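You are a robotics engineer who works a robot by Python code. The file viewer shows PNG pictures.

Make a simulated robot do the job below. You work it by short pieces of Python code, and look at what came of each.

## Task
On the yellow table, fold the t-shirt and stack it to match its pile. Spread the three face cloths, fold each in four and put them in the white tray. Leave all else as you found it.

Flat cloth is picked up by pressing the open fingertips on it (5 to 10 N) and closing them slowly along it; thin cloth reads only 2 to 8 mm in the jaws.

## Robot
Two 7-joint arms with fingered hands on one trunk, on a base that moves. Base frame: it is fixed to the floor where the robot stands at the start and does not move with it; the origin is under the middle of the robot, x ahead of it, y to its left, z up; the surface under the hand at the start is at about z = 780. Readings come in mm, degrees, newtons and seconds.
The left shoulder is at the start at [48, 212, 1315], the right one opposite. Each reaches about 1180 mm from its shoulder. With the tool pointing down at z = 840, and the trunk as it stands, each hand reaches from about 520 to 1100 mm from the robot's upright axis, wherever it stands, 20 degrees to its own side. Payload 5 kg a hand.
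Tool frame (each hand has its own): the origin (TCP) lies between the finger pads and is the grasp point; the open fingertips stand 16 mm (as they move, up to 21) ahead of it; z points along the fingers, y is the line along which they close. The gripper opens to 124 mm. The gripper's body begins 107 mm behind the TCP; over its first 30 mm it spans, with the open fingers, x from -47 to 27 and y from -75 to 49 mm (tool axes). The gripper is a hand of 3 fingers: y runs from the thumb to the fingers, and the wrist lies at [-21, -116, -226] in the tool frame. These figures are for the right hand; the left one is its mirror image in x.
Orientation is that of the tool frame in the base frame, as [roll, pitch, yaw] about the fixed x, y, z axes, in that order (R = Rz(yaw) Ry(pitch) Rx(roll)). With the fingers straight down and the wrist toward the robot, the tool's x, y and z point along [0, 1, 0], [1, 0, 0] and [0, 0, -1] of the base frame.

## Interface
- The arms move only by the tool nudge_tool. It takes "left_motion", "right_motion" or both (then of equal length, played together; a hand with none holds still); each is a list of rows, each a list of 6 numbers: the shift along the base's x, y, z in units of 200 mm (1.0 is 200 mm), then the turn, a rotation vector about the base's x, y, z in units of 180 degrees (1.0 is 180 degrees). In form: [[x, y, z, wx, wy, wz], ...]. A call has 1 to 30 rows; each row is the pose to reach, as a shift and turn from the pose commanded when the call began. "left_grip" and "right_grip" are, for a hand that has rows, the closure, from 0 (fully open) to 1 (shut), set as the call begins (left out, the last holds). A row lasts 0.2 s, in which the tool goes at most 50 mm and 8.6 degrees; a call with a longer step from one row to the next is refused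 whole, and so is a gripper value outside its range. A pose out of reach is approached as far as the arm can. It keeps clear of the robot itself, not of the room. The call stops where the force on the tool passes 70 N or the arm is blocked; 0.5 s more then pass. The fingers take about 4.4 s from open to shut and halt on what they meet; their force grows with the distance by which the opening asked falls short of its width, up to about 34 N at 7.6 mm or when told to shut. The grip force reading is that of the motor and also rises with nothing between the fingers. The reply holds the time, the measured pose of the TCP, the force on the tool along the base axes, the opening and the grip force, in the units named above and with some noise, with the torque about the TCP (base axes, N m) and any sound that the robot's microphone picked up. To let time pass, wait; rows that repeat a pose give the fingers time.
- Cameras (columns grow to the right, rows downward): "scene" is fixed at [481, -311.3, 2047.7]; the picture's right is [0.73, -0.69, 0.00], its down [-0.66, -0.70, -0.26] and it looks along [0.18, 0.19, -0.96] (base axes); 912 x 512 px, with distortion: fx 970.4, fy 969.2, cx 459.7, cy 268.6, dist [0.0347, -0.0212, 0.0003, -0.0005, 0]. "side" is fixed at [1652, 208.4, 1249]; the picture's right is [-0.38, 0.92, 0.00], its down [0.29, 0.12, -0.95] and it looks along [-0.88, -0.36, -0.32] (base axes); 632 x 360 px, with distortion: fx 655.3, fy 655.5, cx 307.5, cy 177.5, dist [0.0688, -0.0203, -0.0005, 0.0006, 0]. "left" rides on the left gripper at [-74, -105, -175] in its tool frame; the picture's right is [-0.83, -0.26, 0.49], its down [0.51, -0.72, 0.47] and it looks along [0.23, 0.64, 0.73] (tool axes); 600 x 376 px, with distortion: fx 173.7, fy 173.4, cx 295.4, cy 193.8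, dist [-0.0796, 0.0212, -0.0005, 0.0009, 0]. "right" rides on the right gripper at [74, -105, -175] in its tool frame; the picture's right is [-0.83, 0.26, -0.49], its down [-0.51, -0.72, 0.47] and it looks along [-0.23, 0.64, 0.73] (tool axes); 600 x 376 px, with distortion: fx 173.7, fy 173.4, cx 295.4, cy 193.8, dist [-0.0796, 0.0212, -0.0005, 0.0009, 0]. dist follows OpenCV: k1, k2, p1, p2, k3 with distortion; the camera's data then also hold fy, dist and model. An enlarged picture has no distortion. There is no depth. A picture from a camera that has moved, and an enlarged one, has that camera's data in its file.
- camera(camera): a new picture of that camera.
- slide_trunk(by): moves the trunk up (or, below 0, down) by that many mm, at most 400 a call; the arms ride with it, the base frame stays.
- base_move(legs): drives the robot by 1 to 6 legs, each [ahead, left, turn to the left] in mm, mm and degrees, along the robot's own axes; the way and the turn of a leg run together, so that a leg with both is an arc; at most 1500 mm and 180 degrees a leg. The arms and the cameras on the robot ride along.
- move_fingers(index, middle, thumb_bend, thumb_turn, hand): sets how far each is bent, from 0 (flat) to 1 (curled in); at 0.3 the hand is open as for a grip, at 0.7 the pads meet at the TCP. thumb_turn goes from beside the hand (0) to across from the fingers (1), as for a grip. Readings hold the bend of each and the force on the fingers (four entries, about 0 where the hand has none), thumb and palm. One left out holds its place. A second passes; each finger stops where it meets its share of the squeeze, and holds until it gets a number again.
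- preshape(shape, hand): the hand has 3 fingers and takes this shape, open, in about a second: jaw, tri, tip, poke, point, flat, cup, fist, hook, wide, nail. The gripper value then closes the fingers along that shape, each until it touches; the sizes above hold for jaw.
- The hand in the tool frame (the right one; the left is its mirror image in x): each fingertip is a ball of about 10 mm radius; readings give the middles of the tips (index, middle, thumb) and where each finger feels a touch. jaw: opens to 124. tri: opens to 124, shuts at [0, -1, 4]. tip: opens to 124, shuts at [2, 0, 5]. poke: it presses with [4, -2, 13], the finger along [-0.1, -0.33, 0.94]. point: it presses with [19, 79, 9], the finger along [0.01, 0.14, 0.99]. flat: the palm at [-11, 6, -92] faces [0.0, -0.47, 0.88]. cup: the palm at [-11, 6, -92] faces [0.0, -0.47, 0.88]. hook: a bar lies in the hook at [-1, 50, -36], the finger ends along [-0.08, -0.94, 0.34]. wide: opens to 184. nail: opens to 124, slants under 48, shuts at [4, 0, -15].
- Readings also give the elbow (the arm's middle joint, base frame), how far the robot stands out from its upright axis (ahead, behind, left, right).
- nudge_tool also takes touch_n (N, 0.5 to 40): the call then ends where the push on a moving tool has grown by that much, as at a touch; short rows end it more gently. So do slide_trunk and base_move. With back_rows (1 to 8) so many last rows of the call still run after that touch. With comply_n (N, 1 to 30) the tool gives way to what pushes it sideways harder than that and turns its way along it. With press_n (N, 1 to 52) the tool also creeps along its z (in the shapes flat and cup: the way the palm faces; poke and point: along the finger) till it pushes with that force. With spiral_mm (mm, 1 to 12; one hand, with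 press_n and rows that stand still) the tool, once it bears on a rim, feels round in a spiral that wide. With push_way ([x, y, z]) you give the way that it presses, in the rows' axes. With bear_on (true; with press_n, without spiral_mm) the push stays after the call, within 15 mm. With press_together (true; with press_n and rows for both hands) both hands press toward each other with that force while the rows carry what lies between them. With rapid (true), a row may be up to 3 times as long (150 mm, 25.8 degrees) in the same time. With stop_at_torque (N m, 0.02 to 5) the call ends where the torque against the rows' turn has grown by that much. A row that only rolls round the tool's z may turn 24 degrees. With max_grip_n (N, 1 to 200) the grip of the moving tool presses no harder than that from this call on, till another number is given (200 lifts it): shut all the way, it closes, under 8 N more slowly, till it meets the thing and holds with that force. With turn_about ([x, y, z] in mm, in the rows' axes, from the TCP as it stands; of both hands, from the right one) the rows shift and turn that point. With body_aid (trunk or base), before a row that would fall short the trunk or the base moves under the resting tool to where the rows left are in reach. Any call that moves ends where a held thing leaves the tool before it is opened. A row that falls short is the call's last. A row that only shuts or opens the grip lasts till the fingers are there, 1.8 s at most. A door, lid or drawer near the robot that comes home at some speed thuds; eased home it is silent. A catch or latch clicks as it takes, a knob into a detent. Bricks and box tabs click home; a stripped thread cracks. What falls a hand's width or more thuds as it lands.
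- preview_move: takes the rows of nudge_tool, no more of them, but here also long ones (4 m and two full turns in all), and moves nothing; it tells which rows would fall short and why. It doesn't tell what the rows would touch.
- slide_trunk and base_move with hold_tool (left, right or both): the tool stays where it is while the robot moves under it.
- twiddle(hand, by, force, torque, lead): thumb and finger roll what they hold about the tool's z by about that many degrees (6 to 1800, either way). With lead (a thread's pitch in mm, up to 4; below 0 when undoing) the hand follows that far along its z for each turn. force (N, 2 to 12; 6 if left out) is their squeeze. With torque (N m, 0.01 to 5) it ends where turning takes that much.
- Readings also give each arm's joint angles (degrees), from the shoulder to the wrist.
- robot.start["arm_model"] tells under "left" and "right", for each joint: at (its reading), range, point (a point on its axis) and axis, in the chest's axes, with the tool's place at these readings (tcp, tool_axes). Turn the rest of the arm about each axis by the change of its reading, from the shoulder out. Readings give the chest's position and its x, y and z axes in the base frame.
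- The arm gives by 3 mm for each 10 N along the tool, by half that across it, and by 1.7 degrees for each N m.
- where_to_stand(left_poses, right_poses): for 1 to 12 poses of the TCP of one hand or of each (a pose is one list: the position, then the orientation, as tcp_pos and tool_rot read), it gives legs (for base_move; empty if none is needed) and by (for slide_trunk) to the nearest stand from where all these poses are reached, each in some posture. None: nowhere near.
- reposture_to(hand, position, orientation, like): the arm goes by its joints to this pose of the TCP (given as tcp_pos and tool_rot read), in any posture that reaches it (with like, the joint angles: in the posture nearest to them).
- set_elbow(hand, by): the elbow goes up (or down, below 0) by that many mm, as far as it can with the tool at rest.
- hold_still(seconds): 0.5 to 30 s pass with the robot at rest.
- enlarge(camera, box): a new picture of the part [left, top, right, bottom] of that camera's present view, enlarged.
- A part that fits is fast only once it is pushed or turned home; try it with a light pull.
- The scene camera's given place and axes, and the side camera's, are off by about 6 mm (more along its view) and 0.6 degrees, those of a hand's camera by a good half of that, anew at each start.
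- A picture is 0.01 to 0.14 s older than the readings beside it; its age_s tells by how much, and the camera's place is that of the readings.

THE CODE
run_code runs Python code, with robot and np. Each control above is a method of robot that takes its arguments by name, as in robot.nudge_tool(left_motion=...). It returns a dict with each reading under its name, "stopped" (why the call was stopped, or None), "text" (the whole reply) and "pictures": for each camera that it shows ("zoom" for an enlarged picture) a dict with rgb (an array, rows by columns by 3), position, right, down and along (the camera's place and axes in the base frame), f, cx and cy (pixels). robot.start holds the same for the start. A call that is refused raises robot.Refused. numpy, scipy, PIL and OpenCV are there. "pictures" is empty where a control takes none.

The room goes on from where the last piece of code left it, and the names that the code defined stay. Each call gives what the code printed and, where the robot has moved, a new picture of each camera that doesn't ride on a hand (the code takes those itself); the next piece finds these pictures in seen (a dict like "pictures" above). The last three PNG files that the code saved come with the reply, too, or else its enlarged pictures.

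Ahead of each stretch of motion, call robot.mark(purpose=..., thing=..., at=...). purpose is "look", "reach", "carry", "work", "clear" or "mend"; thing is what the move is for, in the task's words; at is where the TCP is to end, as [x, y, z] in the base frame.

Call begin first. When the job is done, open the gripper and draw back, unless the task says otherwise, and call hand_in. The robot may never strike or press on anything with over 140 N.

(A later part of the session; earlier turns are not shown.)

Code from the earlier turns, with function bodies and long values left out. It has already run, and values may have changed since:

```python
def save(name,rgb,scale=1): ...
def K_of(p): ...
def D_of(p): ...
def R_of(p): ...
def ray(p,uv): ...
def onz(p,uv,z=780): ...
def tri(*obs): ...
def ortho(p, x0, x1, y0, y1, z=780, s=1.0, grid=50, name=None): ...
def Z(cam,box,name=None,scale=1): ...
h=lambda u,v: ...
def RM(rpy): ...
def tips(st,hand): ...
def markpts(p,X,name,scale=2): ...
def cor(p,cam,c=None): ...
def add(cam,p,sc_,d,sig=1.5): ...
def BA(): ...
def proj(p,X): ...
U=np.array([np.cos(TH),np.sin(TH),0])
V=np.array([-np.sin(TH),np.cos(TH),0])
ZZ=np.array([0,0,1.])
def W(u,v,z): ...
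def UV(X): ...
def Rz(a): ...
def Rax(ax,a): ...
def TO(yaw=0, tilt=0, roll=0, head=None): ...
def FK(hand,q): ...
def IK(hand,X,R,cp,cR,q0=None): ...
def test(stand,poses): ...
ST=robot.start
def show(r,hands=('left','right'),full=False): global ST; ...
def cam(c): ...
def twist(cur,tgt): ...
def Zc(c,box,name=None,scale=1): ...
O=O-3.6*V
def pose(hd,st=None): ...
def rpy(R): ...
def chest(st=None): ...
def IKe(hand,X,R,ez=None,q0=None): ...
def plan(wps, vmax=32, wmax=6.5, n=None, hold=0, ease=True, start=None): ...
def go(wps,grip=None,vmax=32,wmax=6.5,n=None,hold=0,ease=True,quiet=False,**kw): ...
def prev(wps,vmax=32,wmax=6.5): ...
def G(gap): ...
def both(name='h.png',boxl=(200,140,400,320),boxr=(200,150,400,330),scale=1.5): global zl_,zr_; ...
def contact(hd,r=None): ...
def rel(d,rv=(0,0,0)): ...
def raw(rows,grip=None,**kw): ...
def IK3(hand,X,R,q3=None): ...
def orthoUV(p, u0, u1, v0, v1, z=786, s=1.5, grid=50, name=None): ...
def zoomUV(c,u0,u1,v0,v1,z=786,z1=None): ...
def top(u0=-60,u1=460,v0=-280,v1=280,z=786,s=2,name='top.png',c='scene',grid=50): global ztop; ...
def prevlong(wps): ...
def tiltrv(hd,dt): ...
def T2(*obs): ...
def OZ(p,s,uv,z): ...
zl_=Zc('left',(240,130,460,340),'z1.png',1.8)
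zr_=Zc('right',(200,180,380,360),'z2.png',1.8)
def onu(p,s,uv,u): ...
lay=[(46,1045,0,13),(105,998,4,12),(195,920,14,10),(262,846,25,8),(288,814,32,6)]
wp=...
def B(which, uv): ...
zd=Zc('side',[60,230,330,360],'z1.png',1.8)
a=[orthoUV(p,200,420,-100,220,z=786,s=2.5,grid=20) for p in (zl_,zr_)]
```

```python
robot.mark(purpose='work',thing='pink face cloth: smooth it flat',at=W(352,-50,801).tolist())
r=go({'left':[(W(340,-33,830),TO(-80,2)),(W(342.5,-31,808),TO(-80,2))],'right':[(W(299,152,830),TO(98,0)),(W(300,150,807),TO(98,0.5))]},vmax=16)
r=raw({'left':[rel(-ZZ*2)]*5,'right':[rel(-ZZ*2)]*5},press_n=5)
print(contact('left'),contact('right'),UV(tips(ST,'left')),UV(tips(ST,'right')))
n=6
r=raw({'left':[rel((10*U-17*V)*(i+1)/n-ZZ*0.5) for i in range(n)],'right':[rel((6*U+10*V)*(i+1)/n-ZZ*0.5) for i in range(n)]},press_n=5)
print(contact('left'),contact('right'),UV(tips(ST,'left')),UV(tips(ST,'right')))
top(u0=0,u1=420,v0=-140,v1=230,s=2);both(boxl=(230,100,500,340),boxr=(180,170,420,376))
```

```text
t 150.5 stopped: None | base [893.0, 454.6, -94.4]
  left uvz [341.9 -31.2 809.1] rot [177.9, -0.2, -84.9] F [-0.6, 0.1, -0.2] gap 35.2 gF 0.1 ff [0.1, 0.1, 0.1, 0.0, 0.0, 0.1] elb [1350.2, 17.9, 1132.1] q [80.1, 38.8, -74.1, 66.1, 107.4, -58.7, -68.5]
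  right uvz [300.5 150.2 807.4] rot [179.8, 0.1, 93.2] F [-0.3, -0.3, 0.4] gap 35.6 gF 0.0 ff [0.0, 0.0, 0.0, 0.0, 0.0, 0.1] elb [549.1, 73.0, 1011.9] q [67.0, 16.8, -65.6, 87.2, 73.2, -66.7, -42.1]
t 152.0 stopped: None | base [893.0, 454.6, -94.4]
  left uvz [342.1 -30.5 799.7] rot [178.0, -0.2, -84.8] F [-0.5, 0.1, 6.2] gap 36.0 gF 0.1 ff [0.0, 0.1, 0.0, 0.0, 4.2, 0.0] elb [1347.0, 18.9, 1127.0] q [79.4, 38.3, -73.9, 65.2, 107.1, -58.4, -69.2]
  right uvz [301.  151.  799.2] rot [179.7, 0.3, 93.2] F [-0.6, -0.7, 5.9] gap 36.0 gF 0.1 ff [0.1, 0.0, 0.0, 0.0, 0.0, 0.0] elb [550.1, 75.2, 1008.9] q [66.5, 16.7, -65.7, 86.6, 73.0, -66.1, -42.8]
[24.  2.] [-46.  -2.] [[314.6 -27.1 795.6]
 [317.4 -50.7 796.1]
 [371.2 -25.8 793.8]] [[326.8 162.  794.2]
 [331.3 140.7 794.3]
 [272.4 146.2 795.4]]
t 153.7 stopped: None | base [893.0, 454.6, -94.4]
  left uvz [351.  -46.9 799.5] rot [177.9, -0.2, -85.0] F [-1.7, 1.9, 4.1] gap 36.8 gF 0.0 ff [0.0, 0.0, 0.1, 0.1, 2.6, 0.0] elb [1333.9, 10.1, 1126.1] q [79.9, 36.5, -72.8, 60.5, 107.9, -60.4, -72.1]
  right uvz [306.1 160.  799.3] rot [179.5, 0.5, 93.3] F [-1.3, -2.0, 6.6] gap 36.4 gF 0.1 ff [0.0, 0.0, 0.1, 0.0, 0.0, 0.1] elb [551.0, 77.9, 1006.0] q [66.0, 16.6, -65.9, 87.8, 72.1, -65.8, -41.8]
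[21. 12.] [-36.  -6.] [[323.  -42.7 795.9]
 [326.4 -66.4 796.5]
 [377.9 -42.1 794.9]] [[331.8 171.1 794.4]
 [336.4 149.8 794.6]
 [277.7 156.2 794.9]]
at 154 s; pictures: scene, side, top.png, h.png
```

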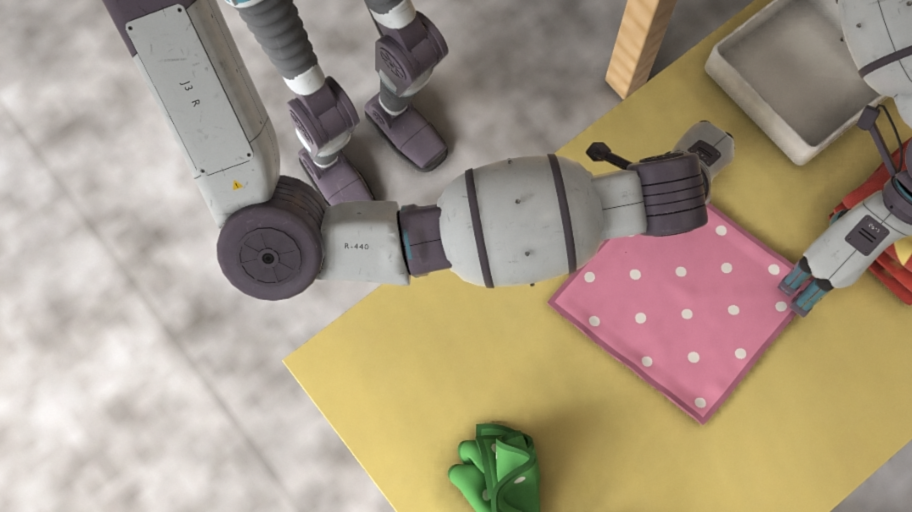

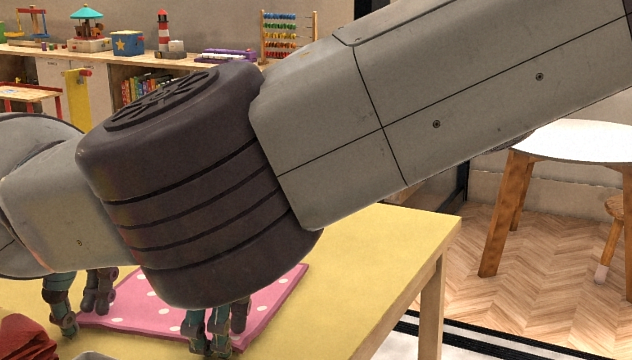

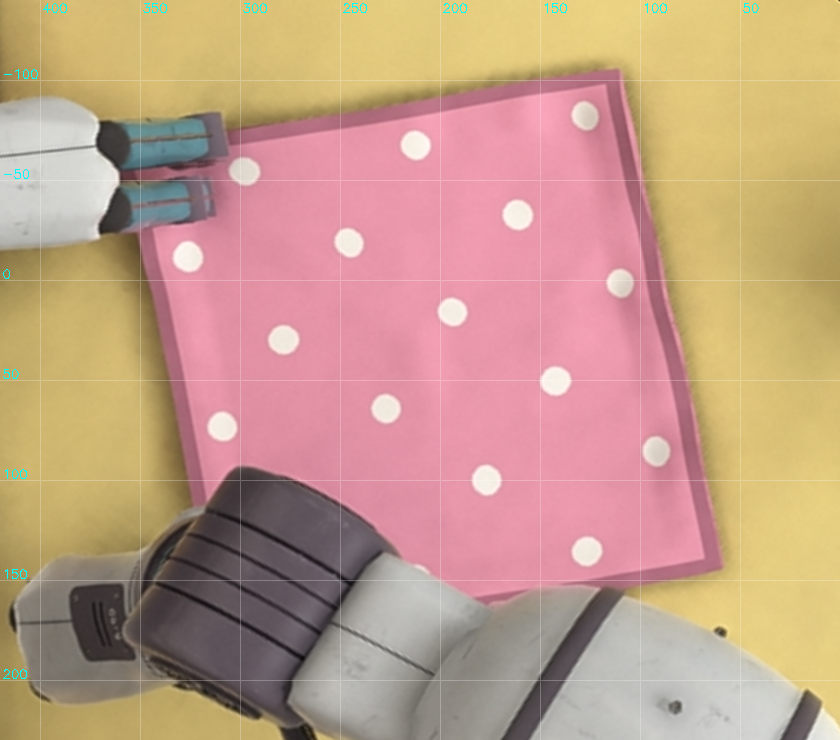

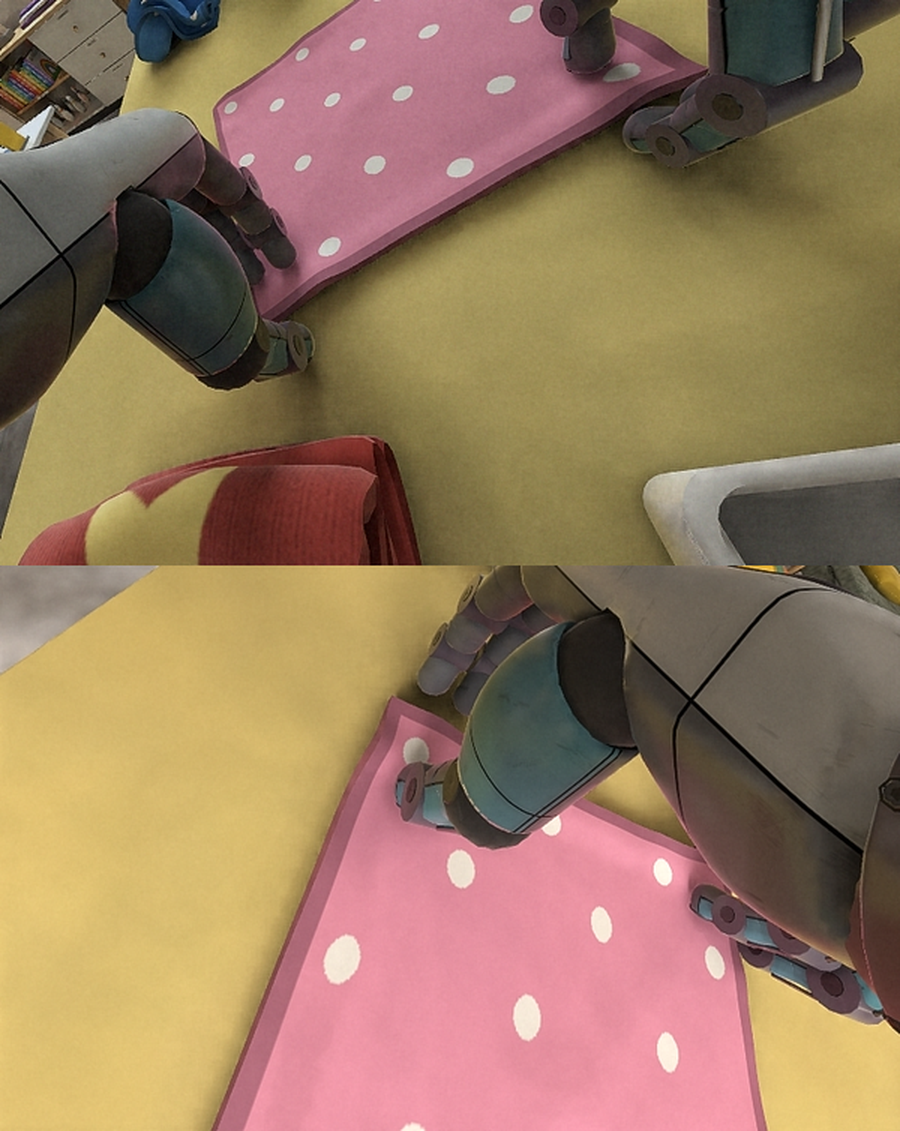

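```python
robot.hold_still(seconds=1.0)
robot.mark(purpose='work',thing='pink face cloth: first fold',at=W(138,-78,818).tolist())
def D(a): return np.cos(np.radians(a))*U+np.sin(np.radians(a))*V
a=D(10)
r=raw({'left':[rel(-a*16*min(1,(i+1)/6)-ZZ*1.0,tiltrv('left',1.0*min(1,(i+1)/3))) for i in range(9)],'right':[rel(-a*16*min(1,(i+1)/6)-ZZ*1.0,tiltrv('right',-1.0*min(1,(i+1)/3))) for i in range(9)]},grip={'left':1,'right':1},press_n=7)
print(UV(tips(ST,'left')),UV(tips(ST,'right')))
both(boxl=(240,180,380,300),boxr=(220,190,360,310))
```

```text
t 157.0 stopped: None | base [893.0, 454.6, -94.4]
  left uvz [336.  -50.3 799.6] rot [177.3, -0.2, -84.9] F [-0.4, 1.6, 5.8] gap 0.0 gF 34.1 ff [0.0, 0.1, 0.0, 0.0, 0.1, 0.0] elb [1326.0, 7.0, 1123.1] q [79.7, 35.4, -72.4, 60.2, 107.6, -60.0, -71.6]
  right uvz [290.3 158.5 798.5] rot [-179.4, 0.2, 93.5] F [-0.2, -1.8, 6.5] gap 0.0 gF 34.2 ff [0.0, 1.3, 0.0, 0.0, 0.0, 0.1] elb [541.1, 79.0, 1008.0] q [66.2, 17.8, -65.8, 88.3, 72.5, -66.8, -42.1]
[[330.7 -42.1 794.7]
 [338.3 -65.9 797.6]
 [339.6 -51.2 796.7]] [[287.5 165.5 794.9]
 [297.  140.5 793.6]
 [282.  154.3 795.6]]
at 157 s; pictures: scene, side, h.png
```

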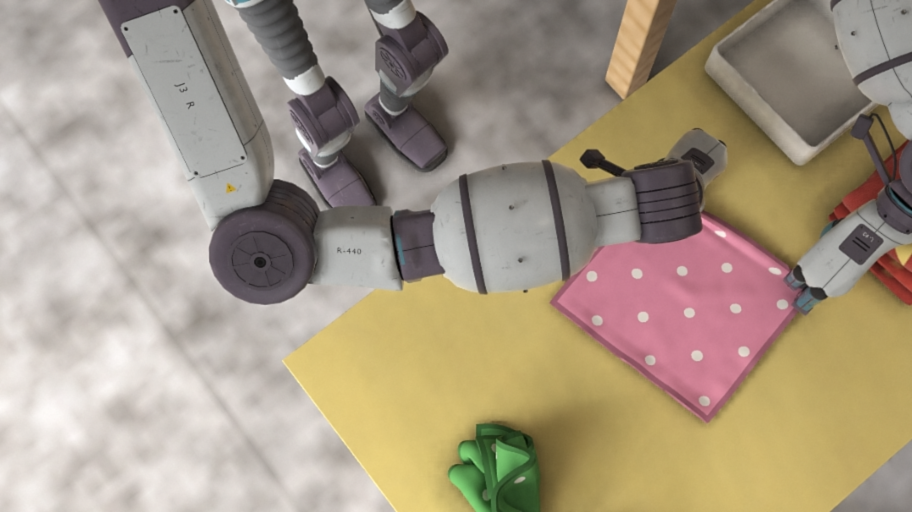

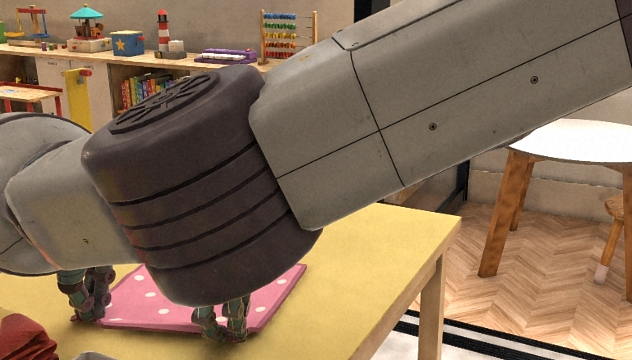

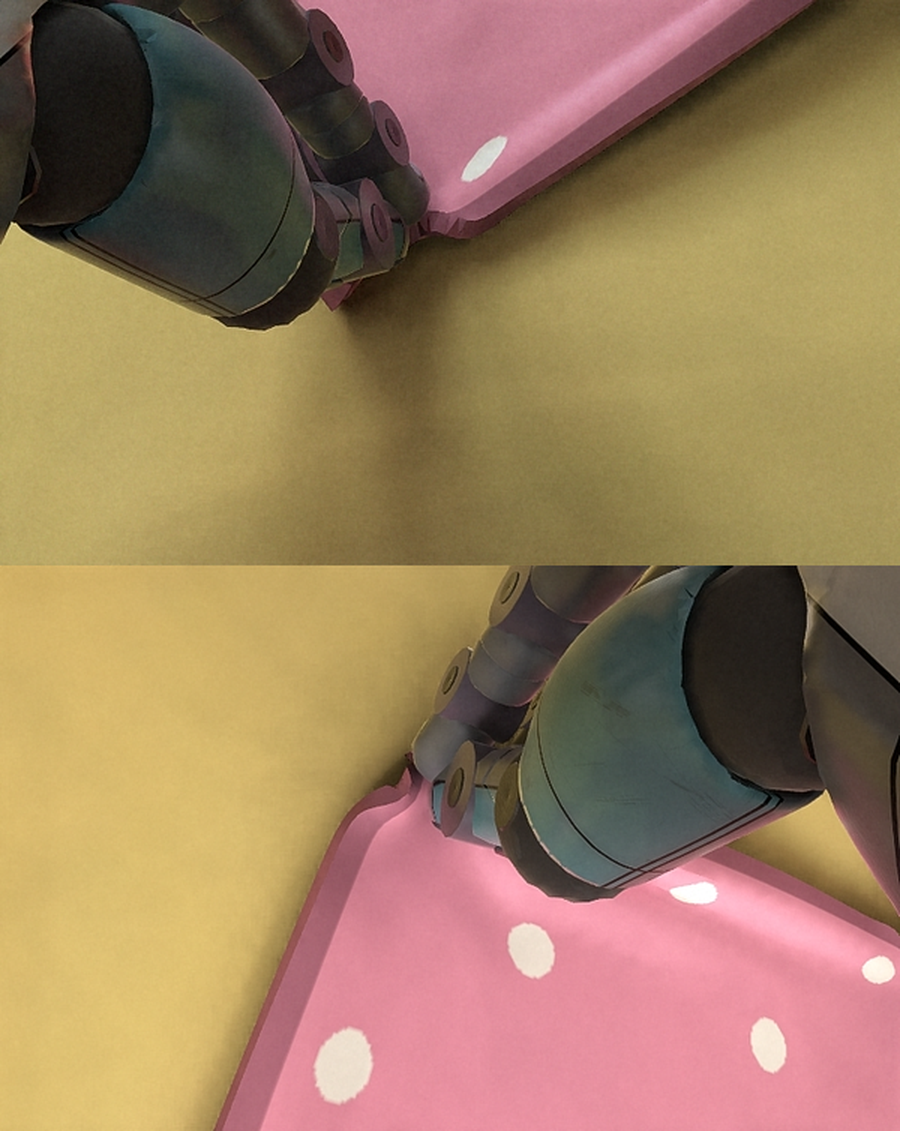

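```python
r=go({'left':[(W(328,-52,822),TO(-80,0)),(W(300,-56,855),TO(-80,-5))],'right':[(W(283,156,822),TO(98,0)),(W(255,151,855),TO(98,5))]},vmax=16)
top(u0=0,u1=420,v0=-140,v1=230,s=2);both(boxl=(230,130,460,340),boxr=(200,170,420,376))
```

```text
t 158.9 stopped: None | base [893.0, 454.6, -94.4]
  left uvz [300.5 -56.5 851.1] rot [-175.1, -0.1, -84.9] F [-0.5, 0.2, -0.2] gap 0.0 gF 33.9 ff [0.0, 0.0, 0.1, 0.1, 0.1, 0.1] elb [1310.0, -16.0, 1157.0] q [85.8, 33.6, -76.3, 65.1, 99.5, -63.0, -58.6]
  right uvz [255.7 150.6 851.7] rot [175.0, 0.0, 92.8] F [0.0, -0.3, 0.1] gap 0.0 gF 33.6 ff [0.1, 0.0, 0.0, 0.0, 0.1, 0.0] elb [500.9, 90.9, 1017.0] q [65.9, 22.7, -60.6, 93.4, 78.7, -67.6, -43.8]
at 159 s; pictures: scene, side, top.png, h.png
```

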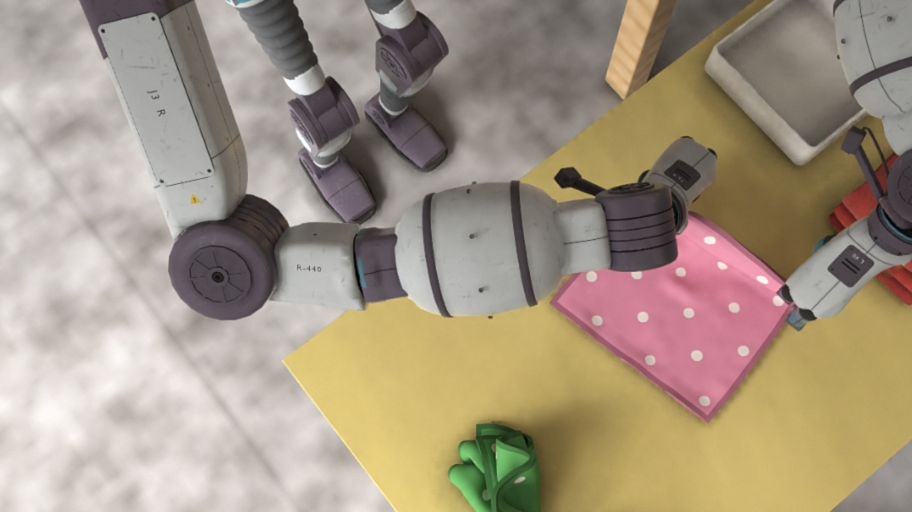

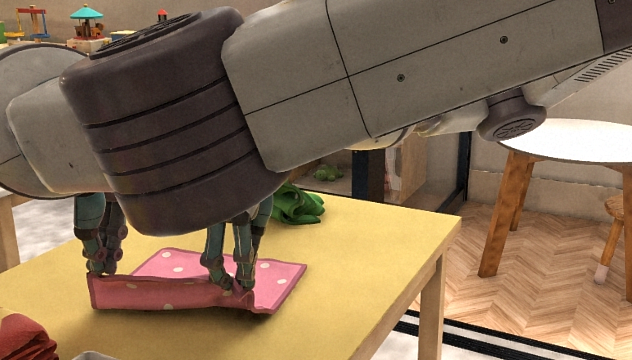

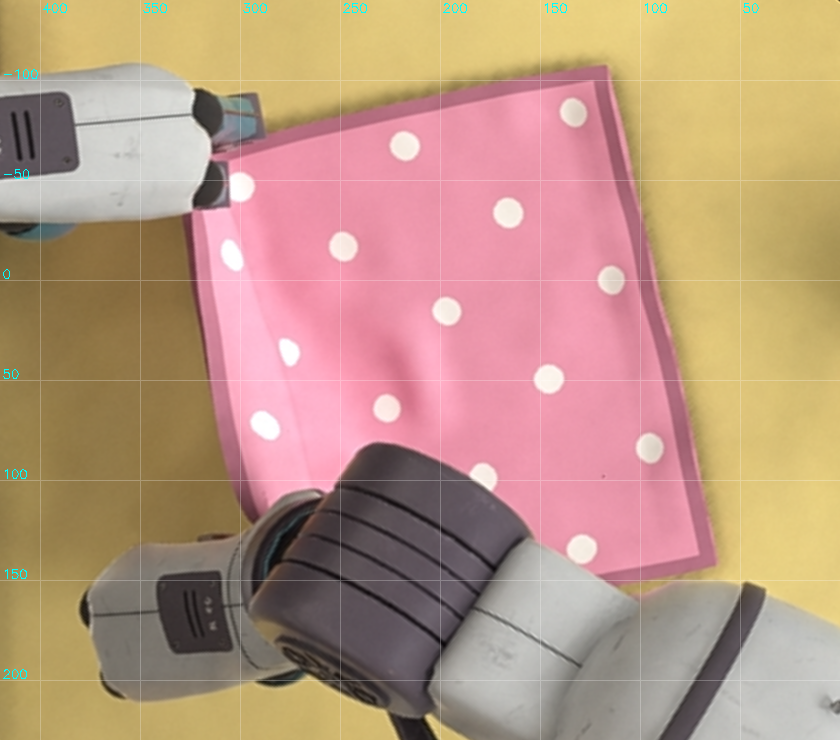

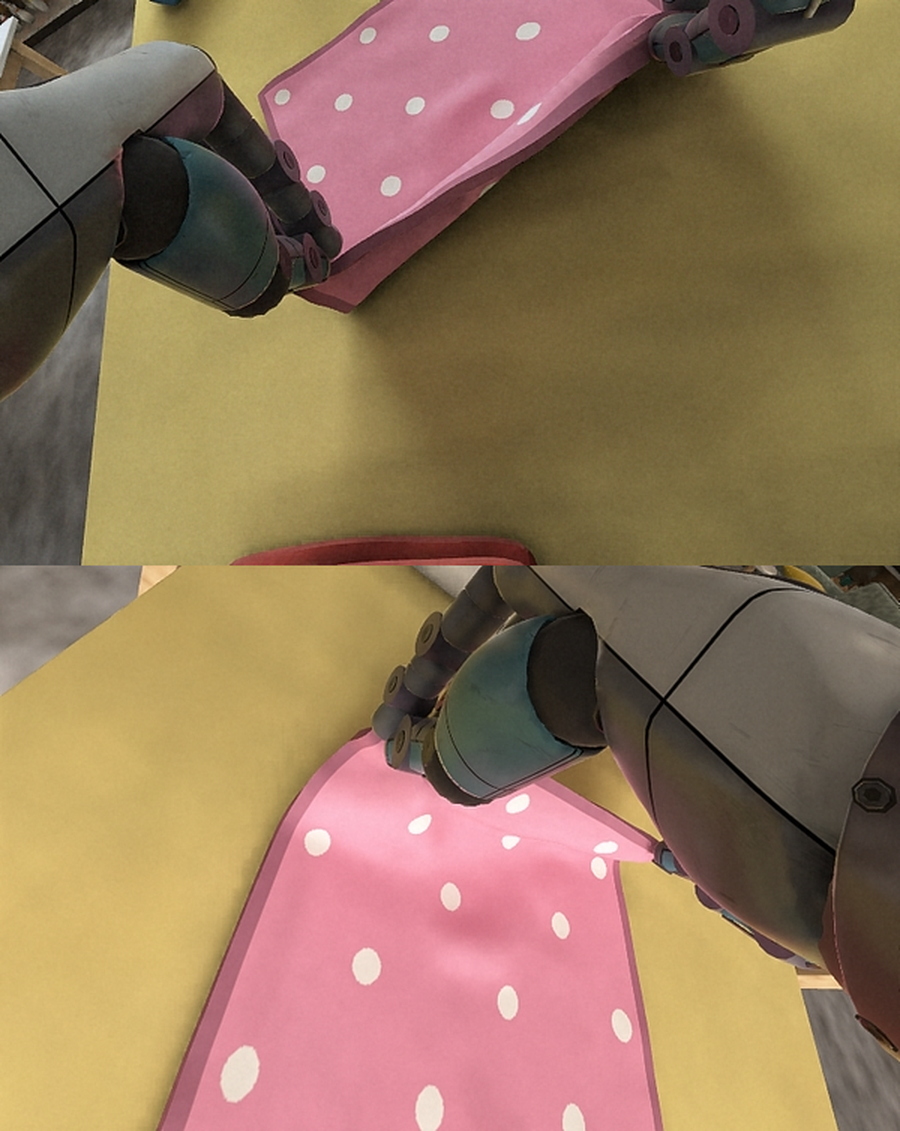

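```python
r=go({'left':[(W(232,-66,880),TO(-79,-14)),(W(165,-77,860),TO(-78,-24)),(W(128,-83,822),TO(-78,-30))],'right':[(W(195,143,878),TO(99,13)),(W(132,132,856),TO(101,22)),(W(98,126,822),TO(102,27))]},vmax=16)
top(u0=0,u1=320,v0=-140,v1=230,s=2);both(boxl=(230,130,460,340),boxr=(120,170,420,376));Z('side',[110,220,330,345],'z1.png',1.8);
```

```text
t 162.9 stopped: None | base [893.0, 454.6, -94.4]
  left uvz [128.9 -82.9 822.2] rot [-150.0, 0.3, -82.5] F [0.3, -0.6, -0.2] gap 0.0 gF 18.7 ff [0.0, 0.0, 0.0, 0.0, 0.0, 0.0] elb [1065.9, -72.1, 1180.0] q [92.9, 3.8, -89.5, 39.6, 85.1, -72.1, -42.7]
  right uvz [ 97.9 125.6 822.2] rot [153.0, -0.1, 96.9] F [0.3, -0.2, 0.1] gap 0.0 gF 34.1 ff [0.0, 0.0, 0.0, 0.0, 0.0, 0.0] elb [427.0, 176.1, 990.0] q [54.7, 32.6, -44.8, 82.7, 108.4, -72.4, -80.1]
at 163 s; pictures: scene, side, top.png, h.png, z1.png
```

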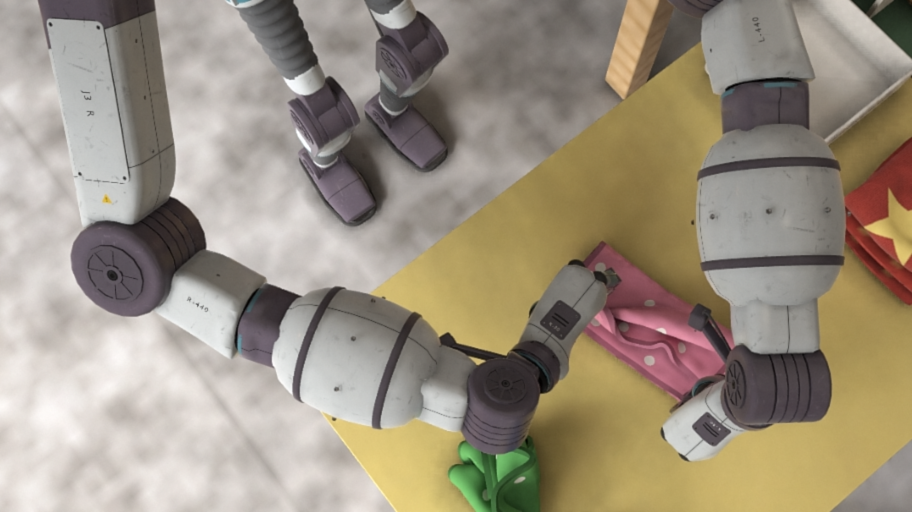

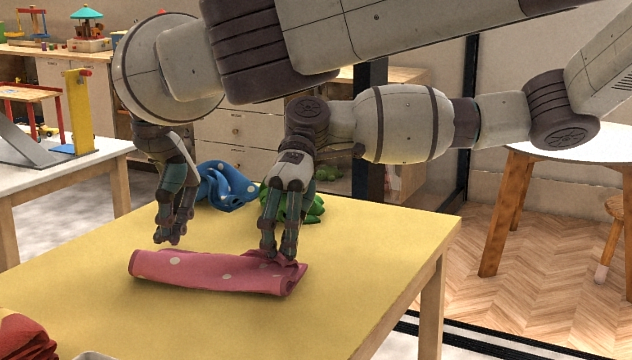

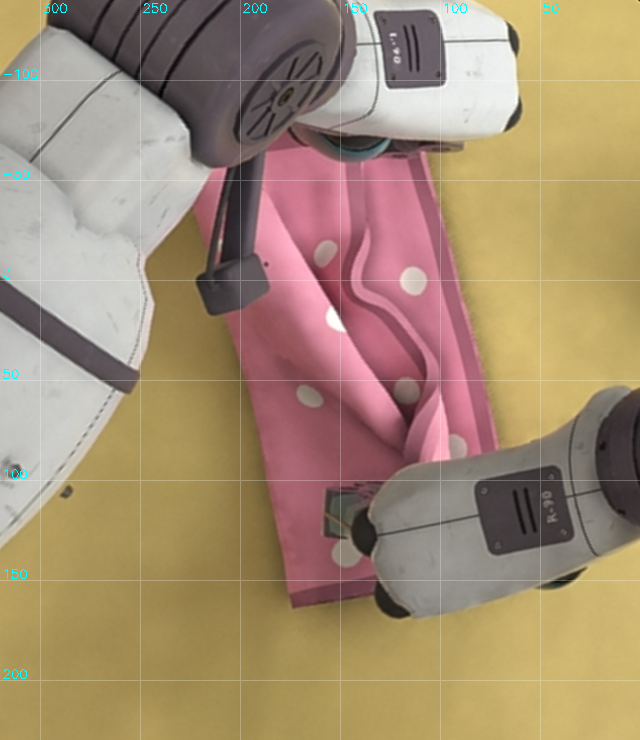

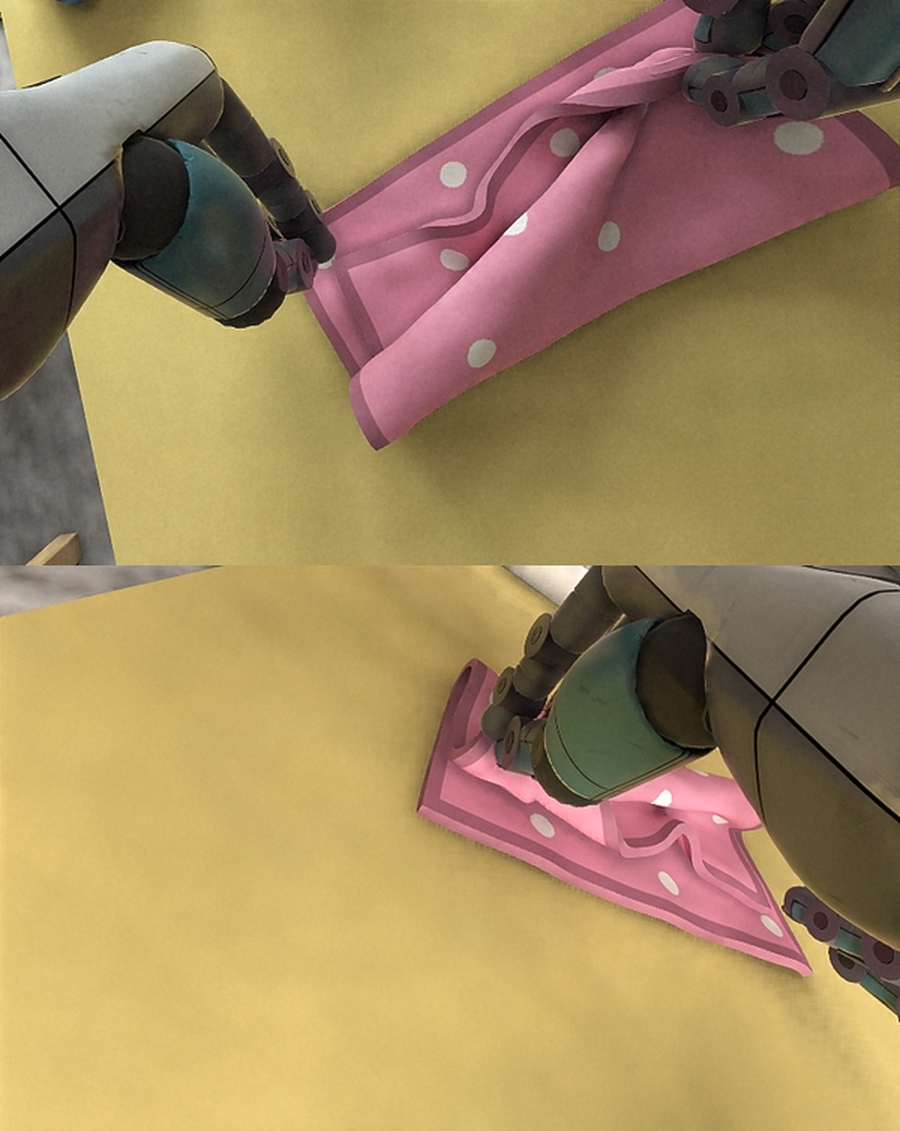

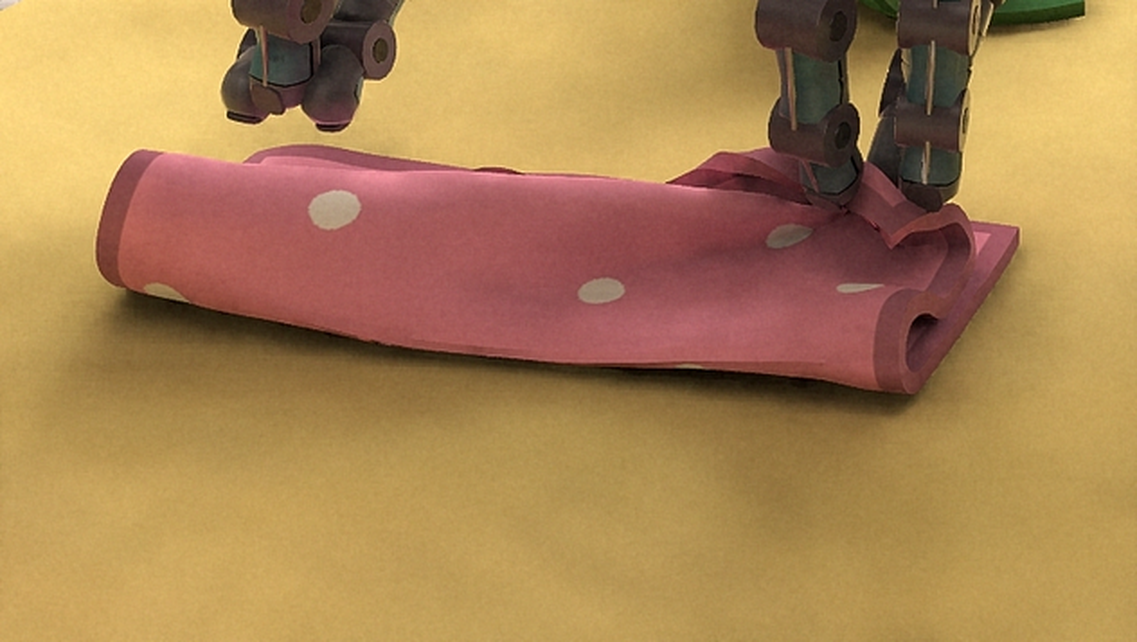

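```python
print('top corner',T2(B('l',(333,258)),B('r',(765,900))),OZ(*B('l',(333,258)),792))
print('P1',OZ(*B('r',(810,975)),786),'P2',OZ(*B('r',(417,810)),786))
print('roll far end',OZ(*B('l',(350,378)),820),OZ(*B('l',(380,448)),800))
zl_=Zc('left',(270,180,400,310));orthoUV(zl_,80,280,-140,40,z=792,s=4,grid=20,name='o1.png')
ztop=zoomUV('scene',0,320,-140,230);print(UV(tips(ST,'left')))
```

```text
top corner (array([140., -72., 800.]), [3.3, 3.3]) [139. -77. 792.]
P1 [ 125. -108.  786.] P2 [ 62. 143. 786.]
roll far end [195. -78. 820.] [238. -80. 800.]
[[ 125.9  -78.1  816.4]
 [ 130.1 -101.3  816.3]
 [ 130.5  -88.9  823.9]]
at 163 s; pictures: o1.png
```

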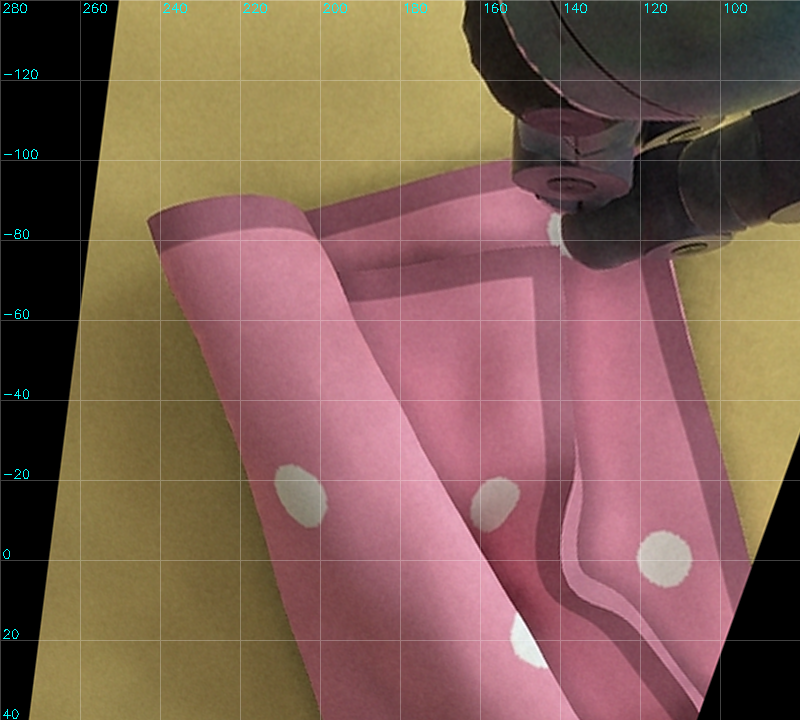

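```python
robot.mark(purpose='mend',thing='pink face cloth: slide the slipped corner into place',at=W(136,-84,807).tolist())
r=go({'left':[(W(150,-62,824),TO(-78,-26)),(W(158,-54,807.5),TO(-78,-25))],'right':[(W(102,127,821),TO(102,27)),(W(106,128,819),TO(102,27))]},vmax=10,hold=1)
print(UV(tips(ST,'left')))
r=go({'left':[(W(146,-70,807.5),TO(-78,-25))]},n=5,hold=1)
zl_=Zc('left',(250,160,420,330),'z1.png',1.8);Z('side',[110,220,330,345],'z2.png',1.5);zr_=Zc('right',(330,230,450,340),'z3.png',1.5)
```

```text
t 165.0 stopped: None | base [893.0, 454.6, -94.4]
  left uvz [157.4 -54.1 808. ] rot [-154.9, -0.2, -83.2] F [-0.4, 0.2, 0.2] gap 0.0 gF 34.3 ff [0.1, 0.0, 0.0, 0.0, 0.1, 0.0] elb [1150.0, -67.9, 1170.1] q [91.4, 13.8, -89.8, 54.9, 85.3, -67.2, -38.6]
  right uvz [106.1 128.4 819.1] rot [153.0, -0.1, 97.5] F [-0.4, 0.1, 0.1] gap 0.0 gF 33.7 ff [0.0, 0.1, 0.0, 0.0, 0.1, 0.0] elb [432.0, 175.1, 986.9] q [54.6, 31.9, -45.2, 82.6, 108.0, -72.3, -80.2]
[[159.2 -49.  807.1]
 [157.3 -72.9 799.8]
 [156.  -62.6 809. ]]
t 166.4 stopped: None | base [893.0, 454.6, -94.4]
  left uvz [145.1 -69.7 807.1] rot [-155.2, 0.4, -83.1] F [0.2, 0.6, 1.4] gap 0.0 gF 33.6 ff [0.1, 0.0, 0.0, 0.1, 0.1, 0.0] elb [1120.0, -69.1, 1168.1] q [91.2, 10.3, -88.6, 48.4, 86.4, -67.9, -42.0]
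at 167 s; pictures: scene, side, z1.png, z2.png, z3.png
```

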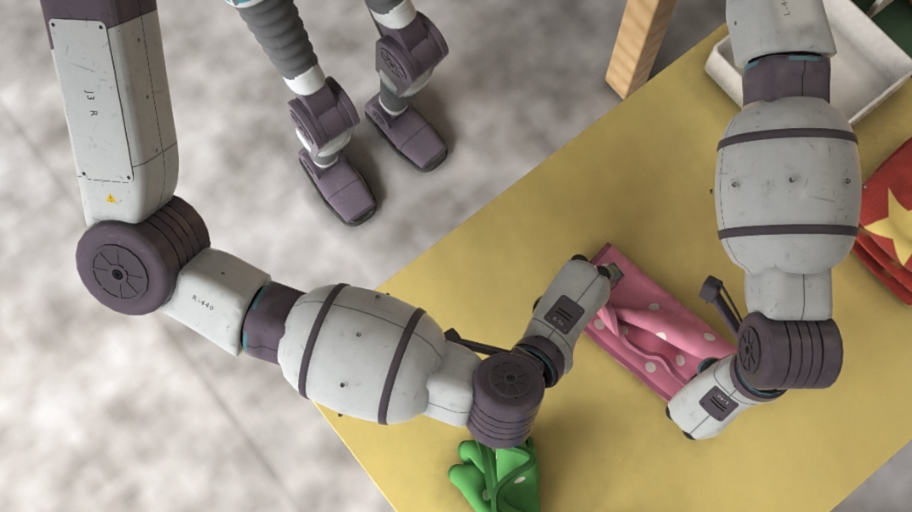

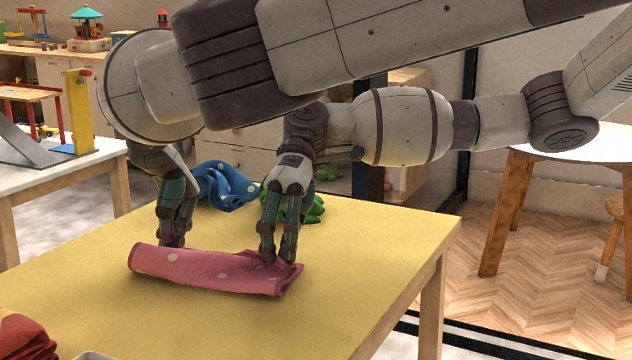

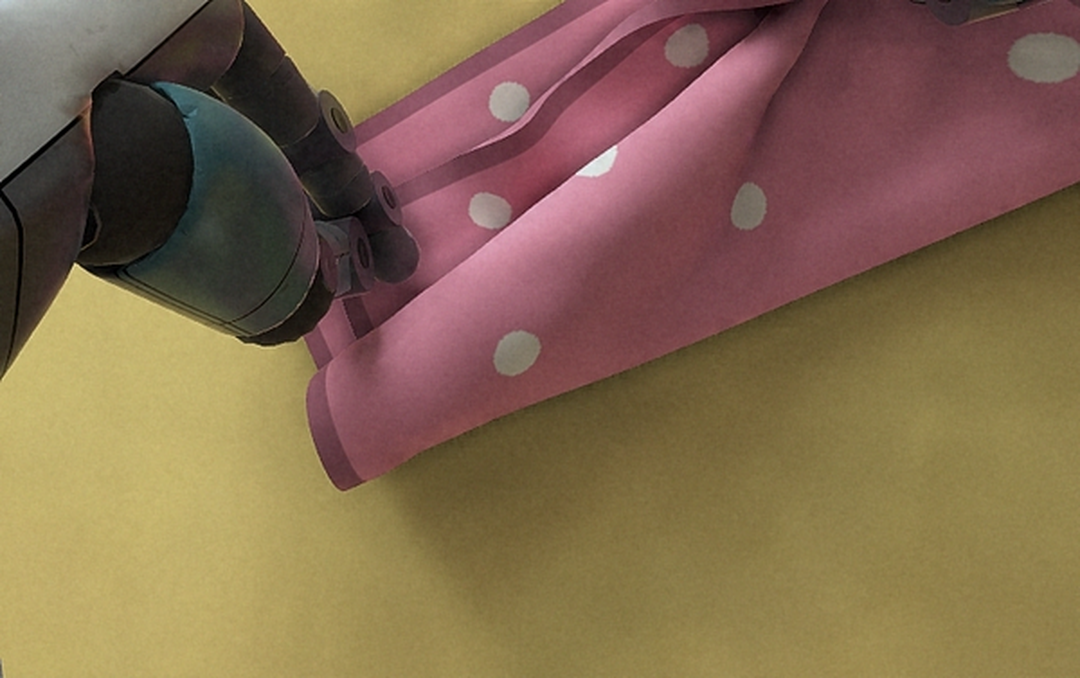

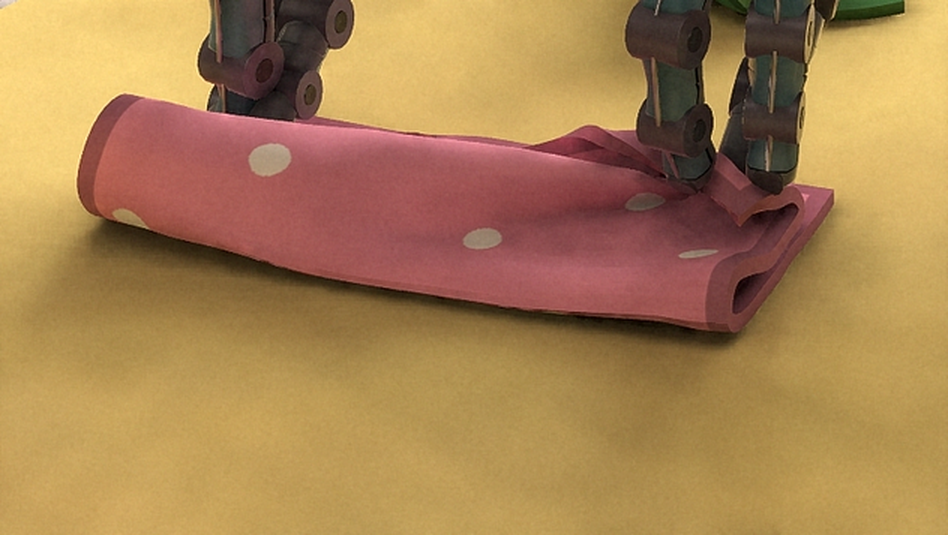

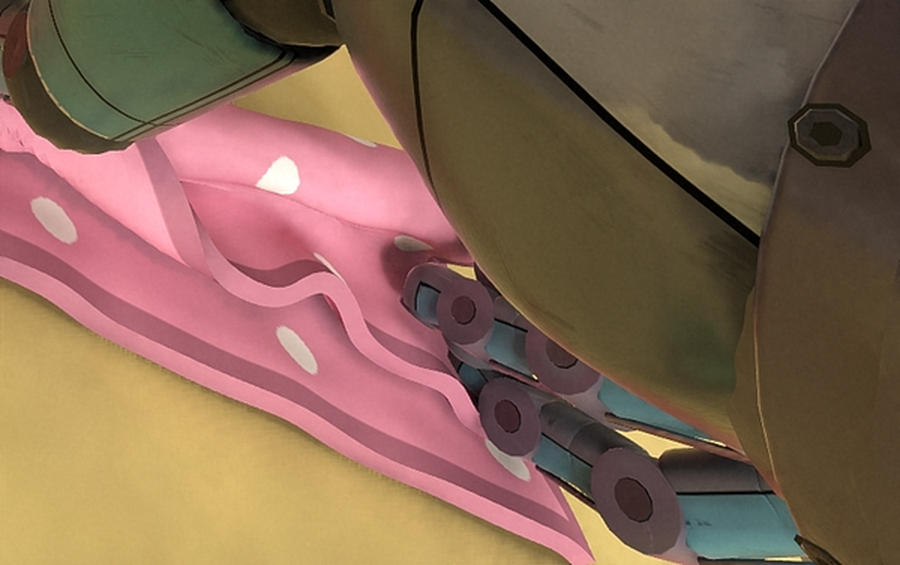

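```python
print('P1',OZ(zr_,1.5,(593,562),786))
a1=orthoUV(zl_,80,280,-140,60,z=790,s=3.5,grid=20);a2=orthoUV(Zc('right',(330,230,460,350)),80,280,-140,60,z=790,s=3.5,grid=20);save('o1.png',np.hstack([a1,a2]))
top(u0=0,u1=320,v0=-140,v1=230,s=2);
```

```text
P1 [ 114. -121.  786.]
at 170 s; pictures: o1.png, top.png
```

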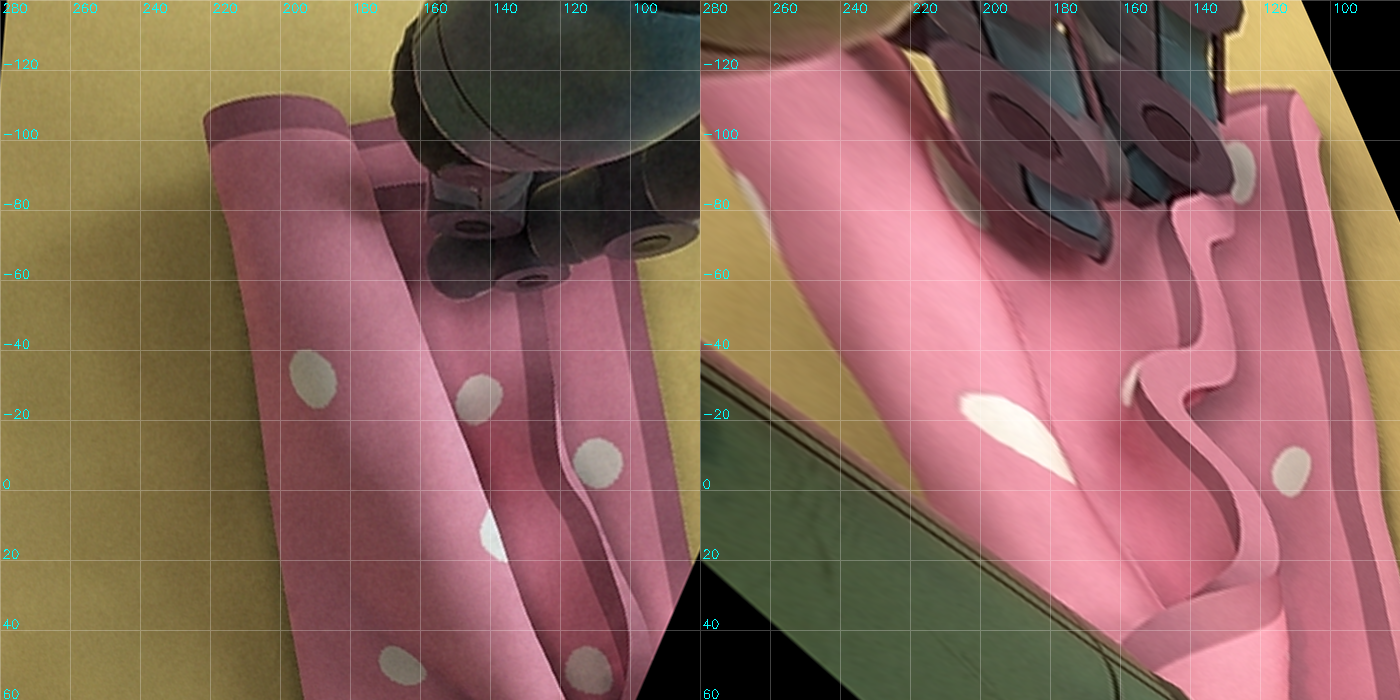

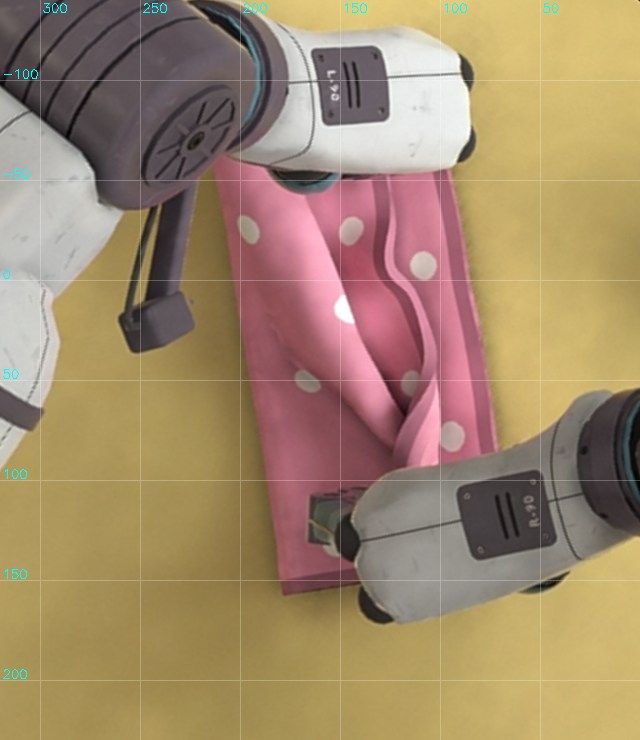

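```python
r=go({'left':[(W(143,-66,830),TO(-78,-25)),(W(126,-30,842),TO(-78,-25)),(W(120,-12,830),TO(-78,-25))]},grip={'left':G(28)},vmax=12)
zl_=Zc('left',(250,160,420,330),'z1.png',1.8);zr_=Zc('right',(310,220,450,350),'z3.png',1.8);top(u0=0,u1=320,v0=-140,v1=230,s=2);print(UV(tips(ST,'left')))
```

```text
t 174.5 stopped: None | base [893.0, 454.6, -94.4]
  left uvz [120.7 -12.1 830.4] rot [-154.8, -0.4, -82.9] F [-0.3, -0.3, -0.1] gap 29.6 gF 0.1 ff [0.1, 0.0, 0.0, 0.0, 0.1, 0.0] elb [1164.9, -69.9, 1179.8] q [92.8, 15.8, -91.1, 65.9, 83.0, -67.8, -28.6]
[[100.1  -8.2 815.7]
 [103.7 -30.8 816. ]
 [143.7  -7.5 838.8]]
at 175 s; pictures: scene, side, z1.png, z3.png, top.png
```

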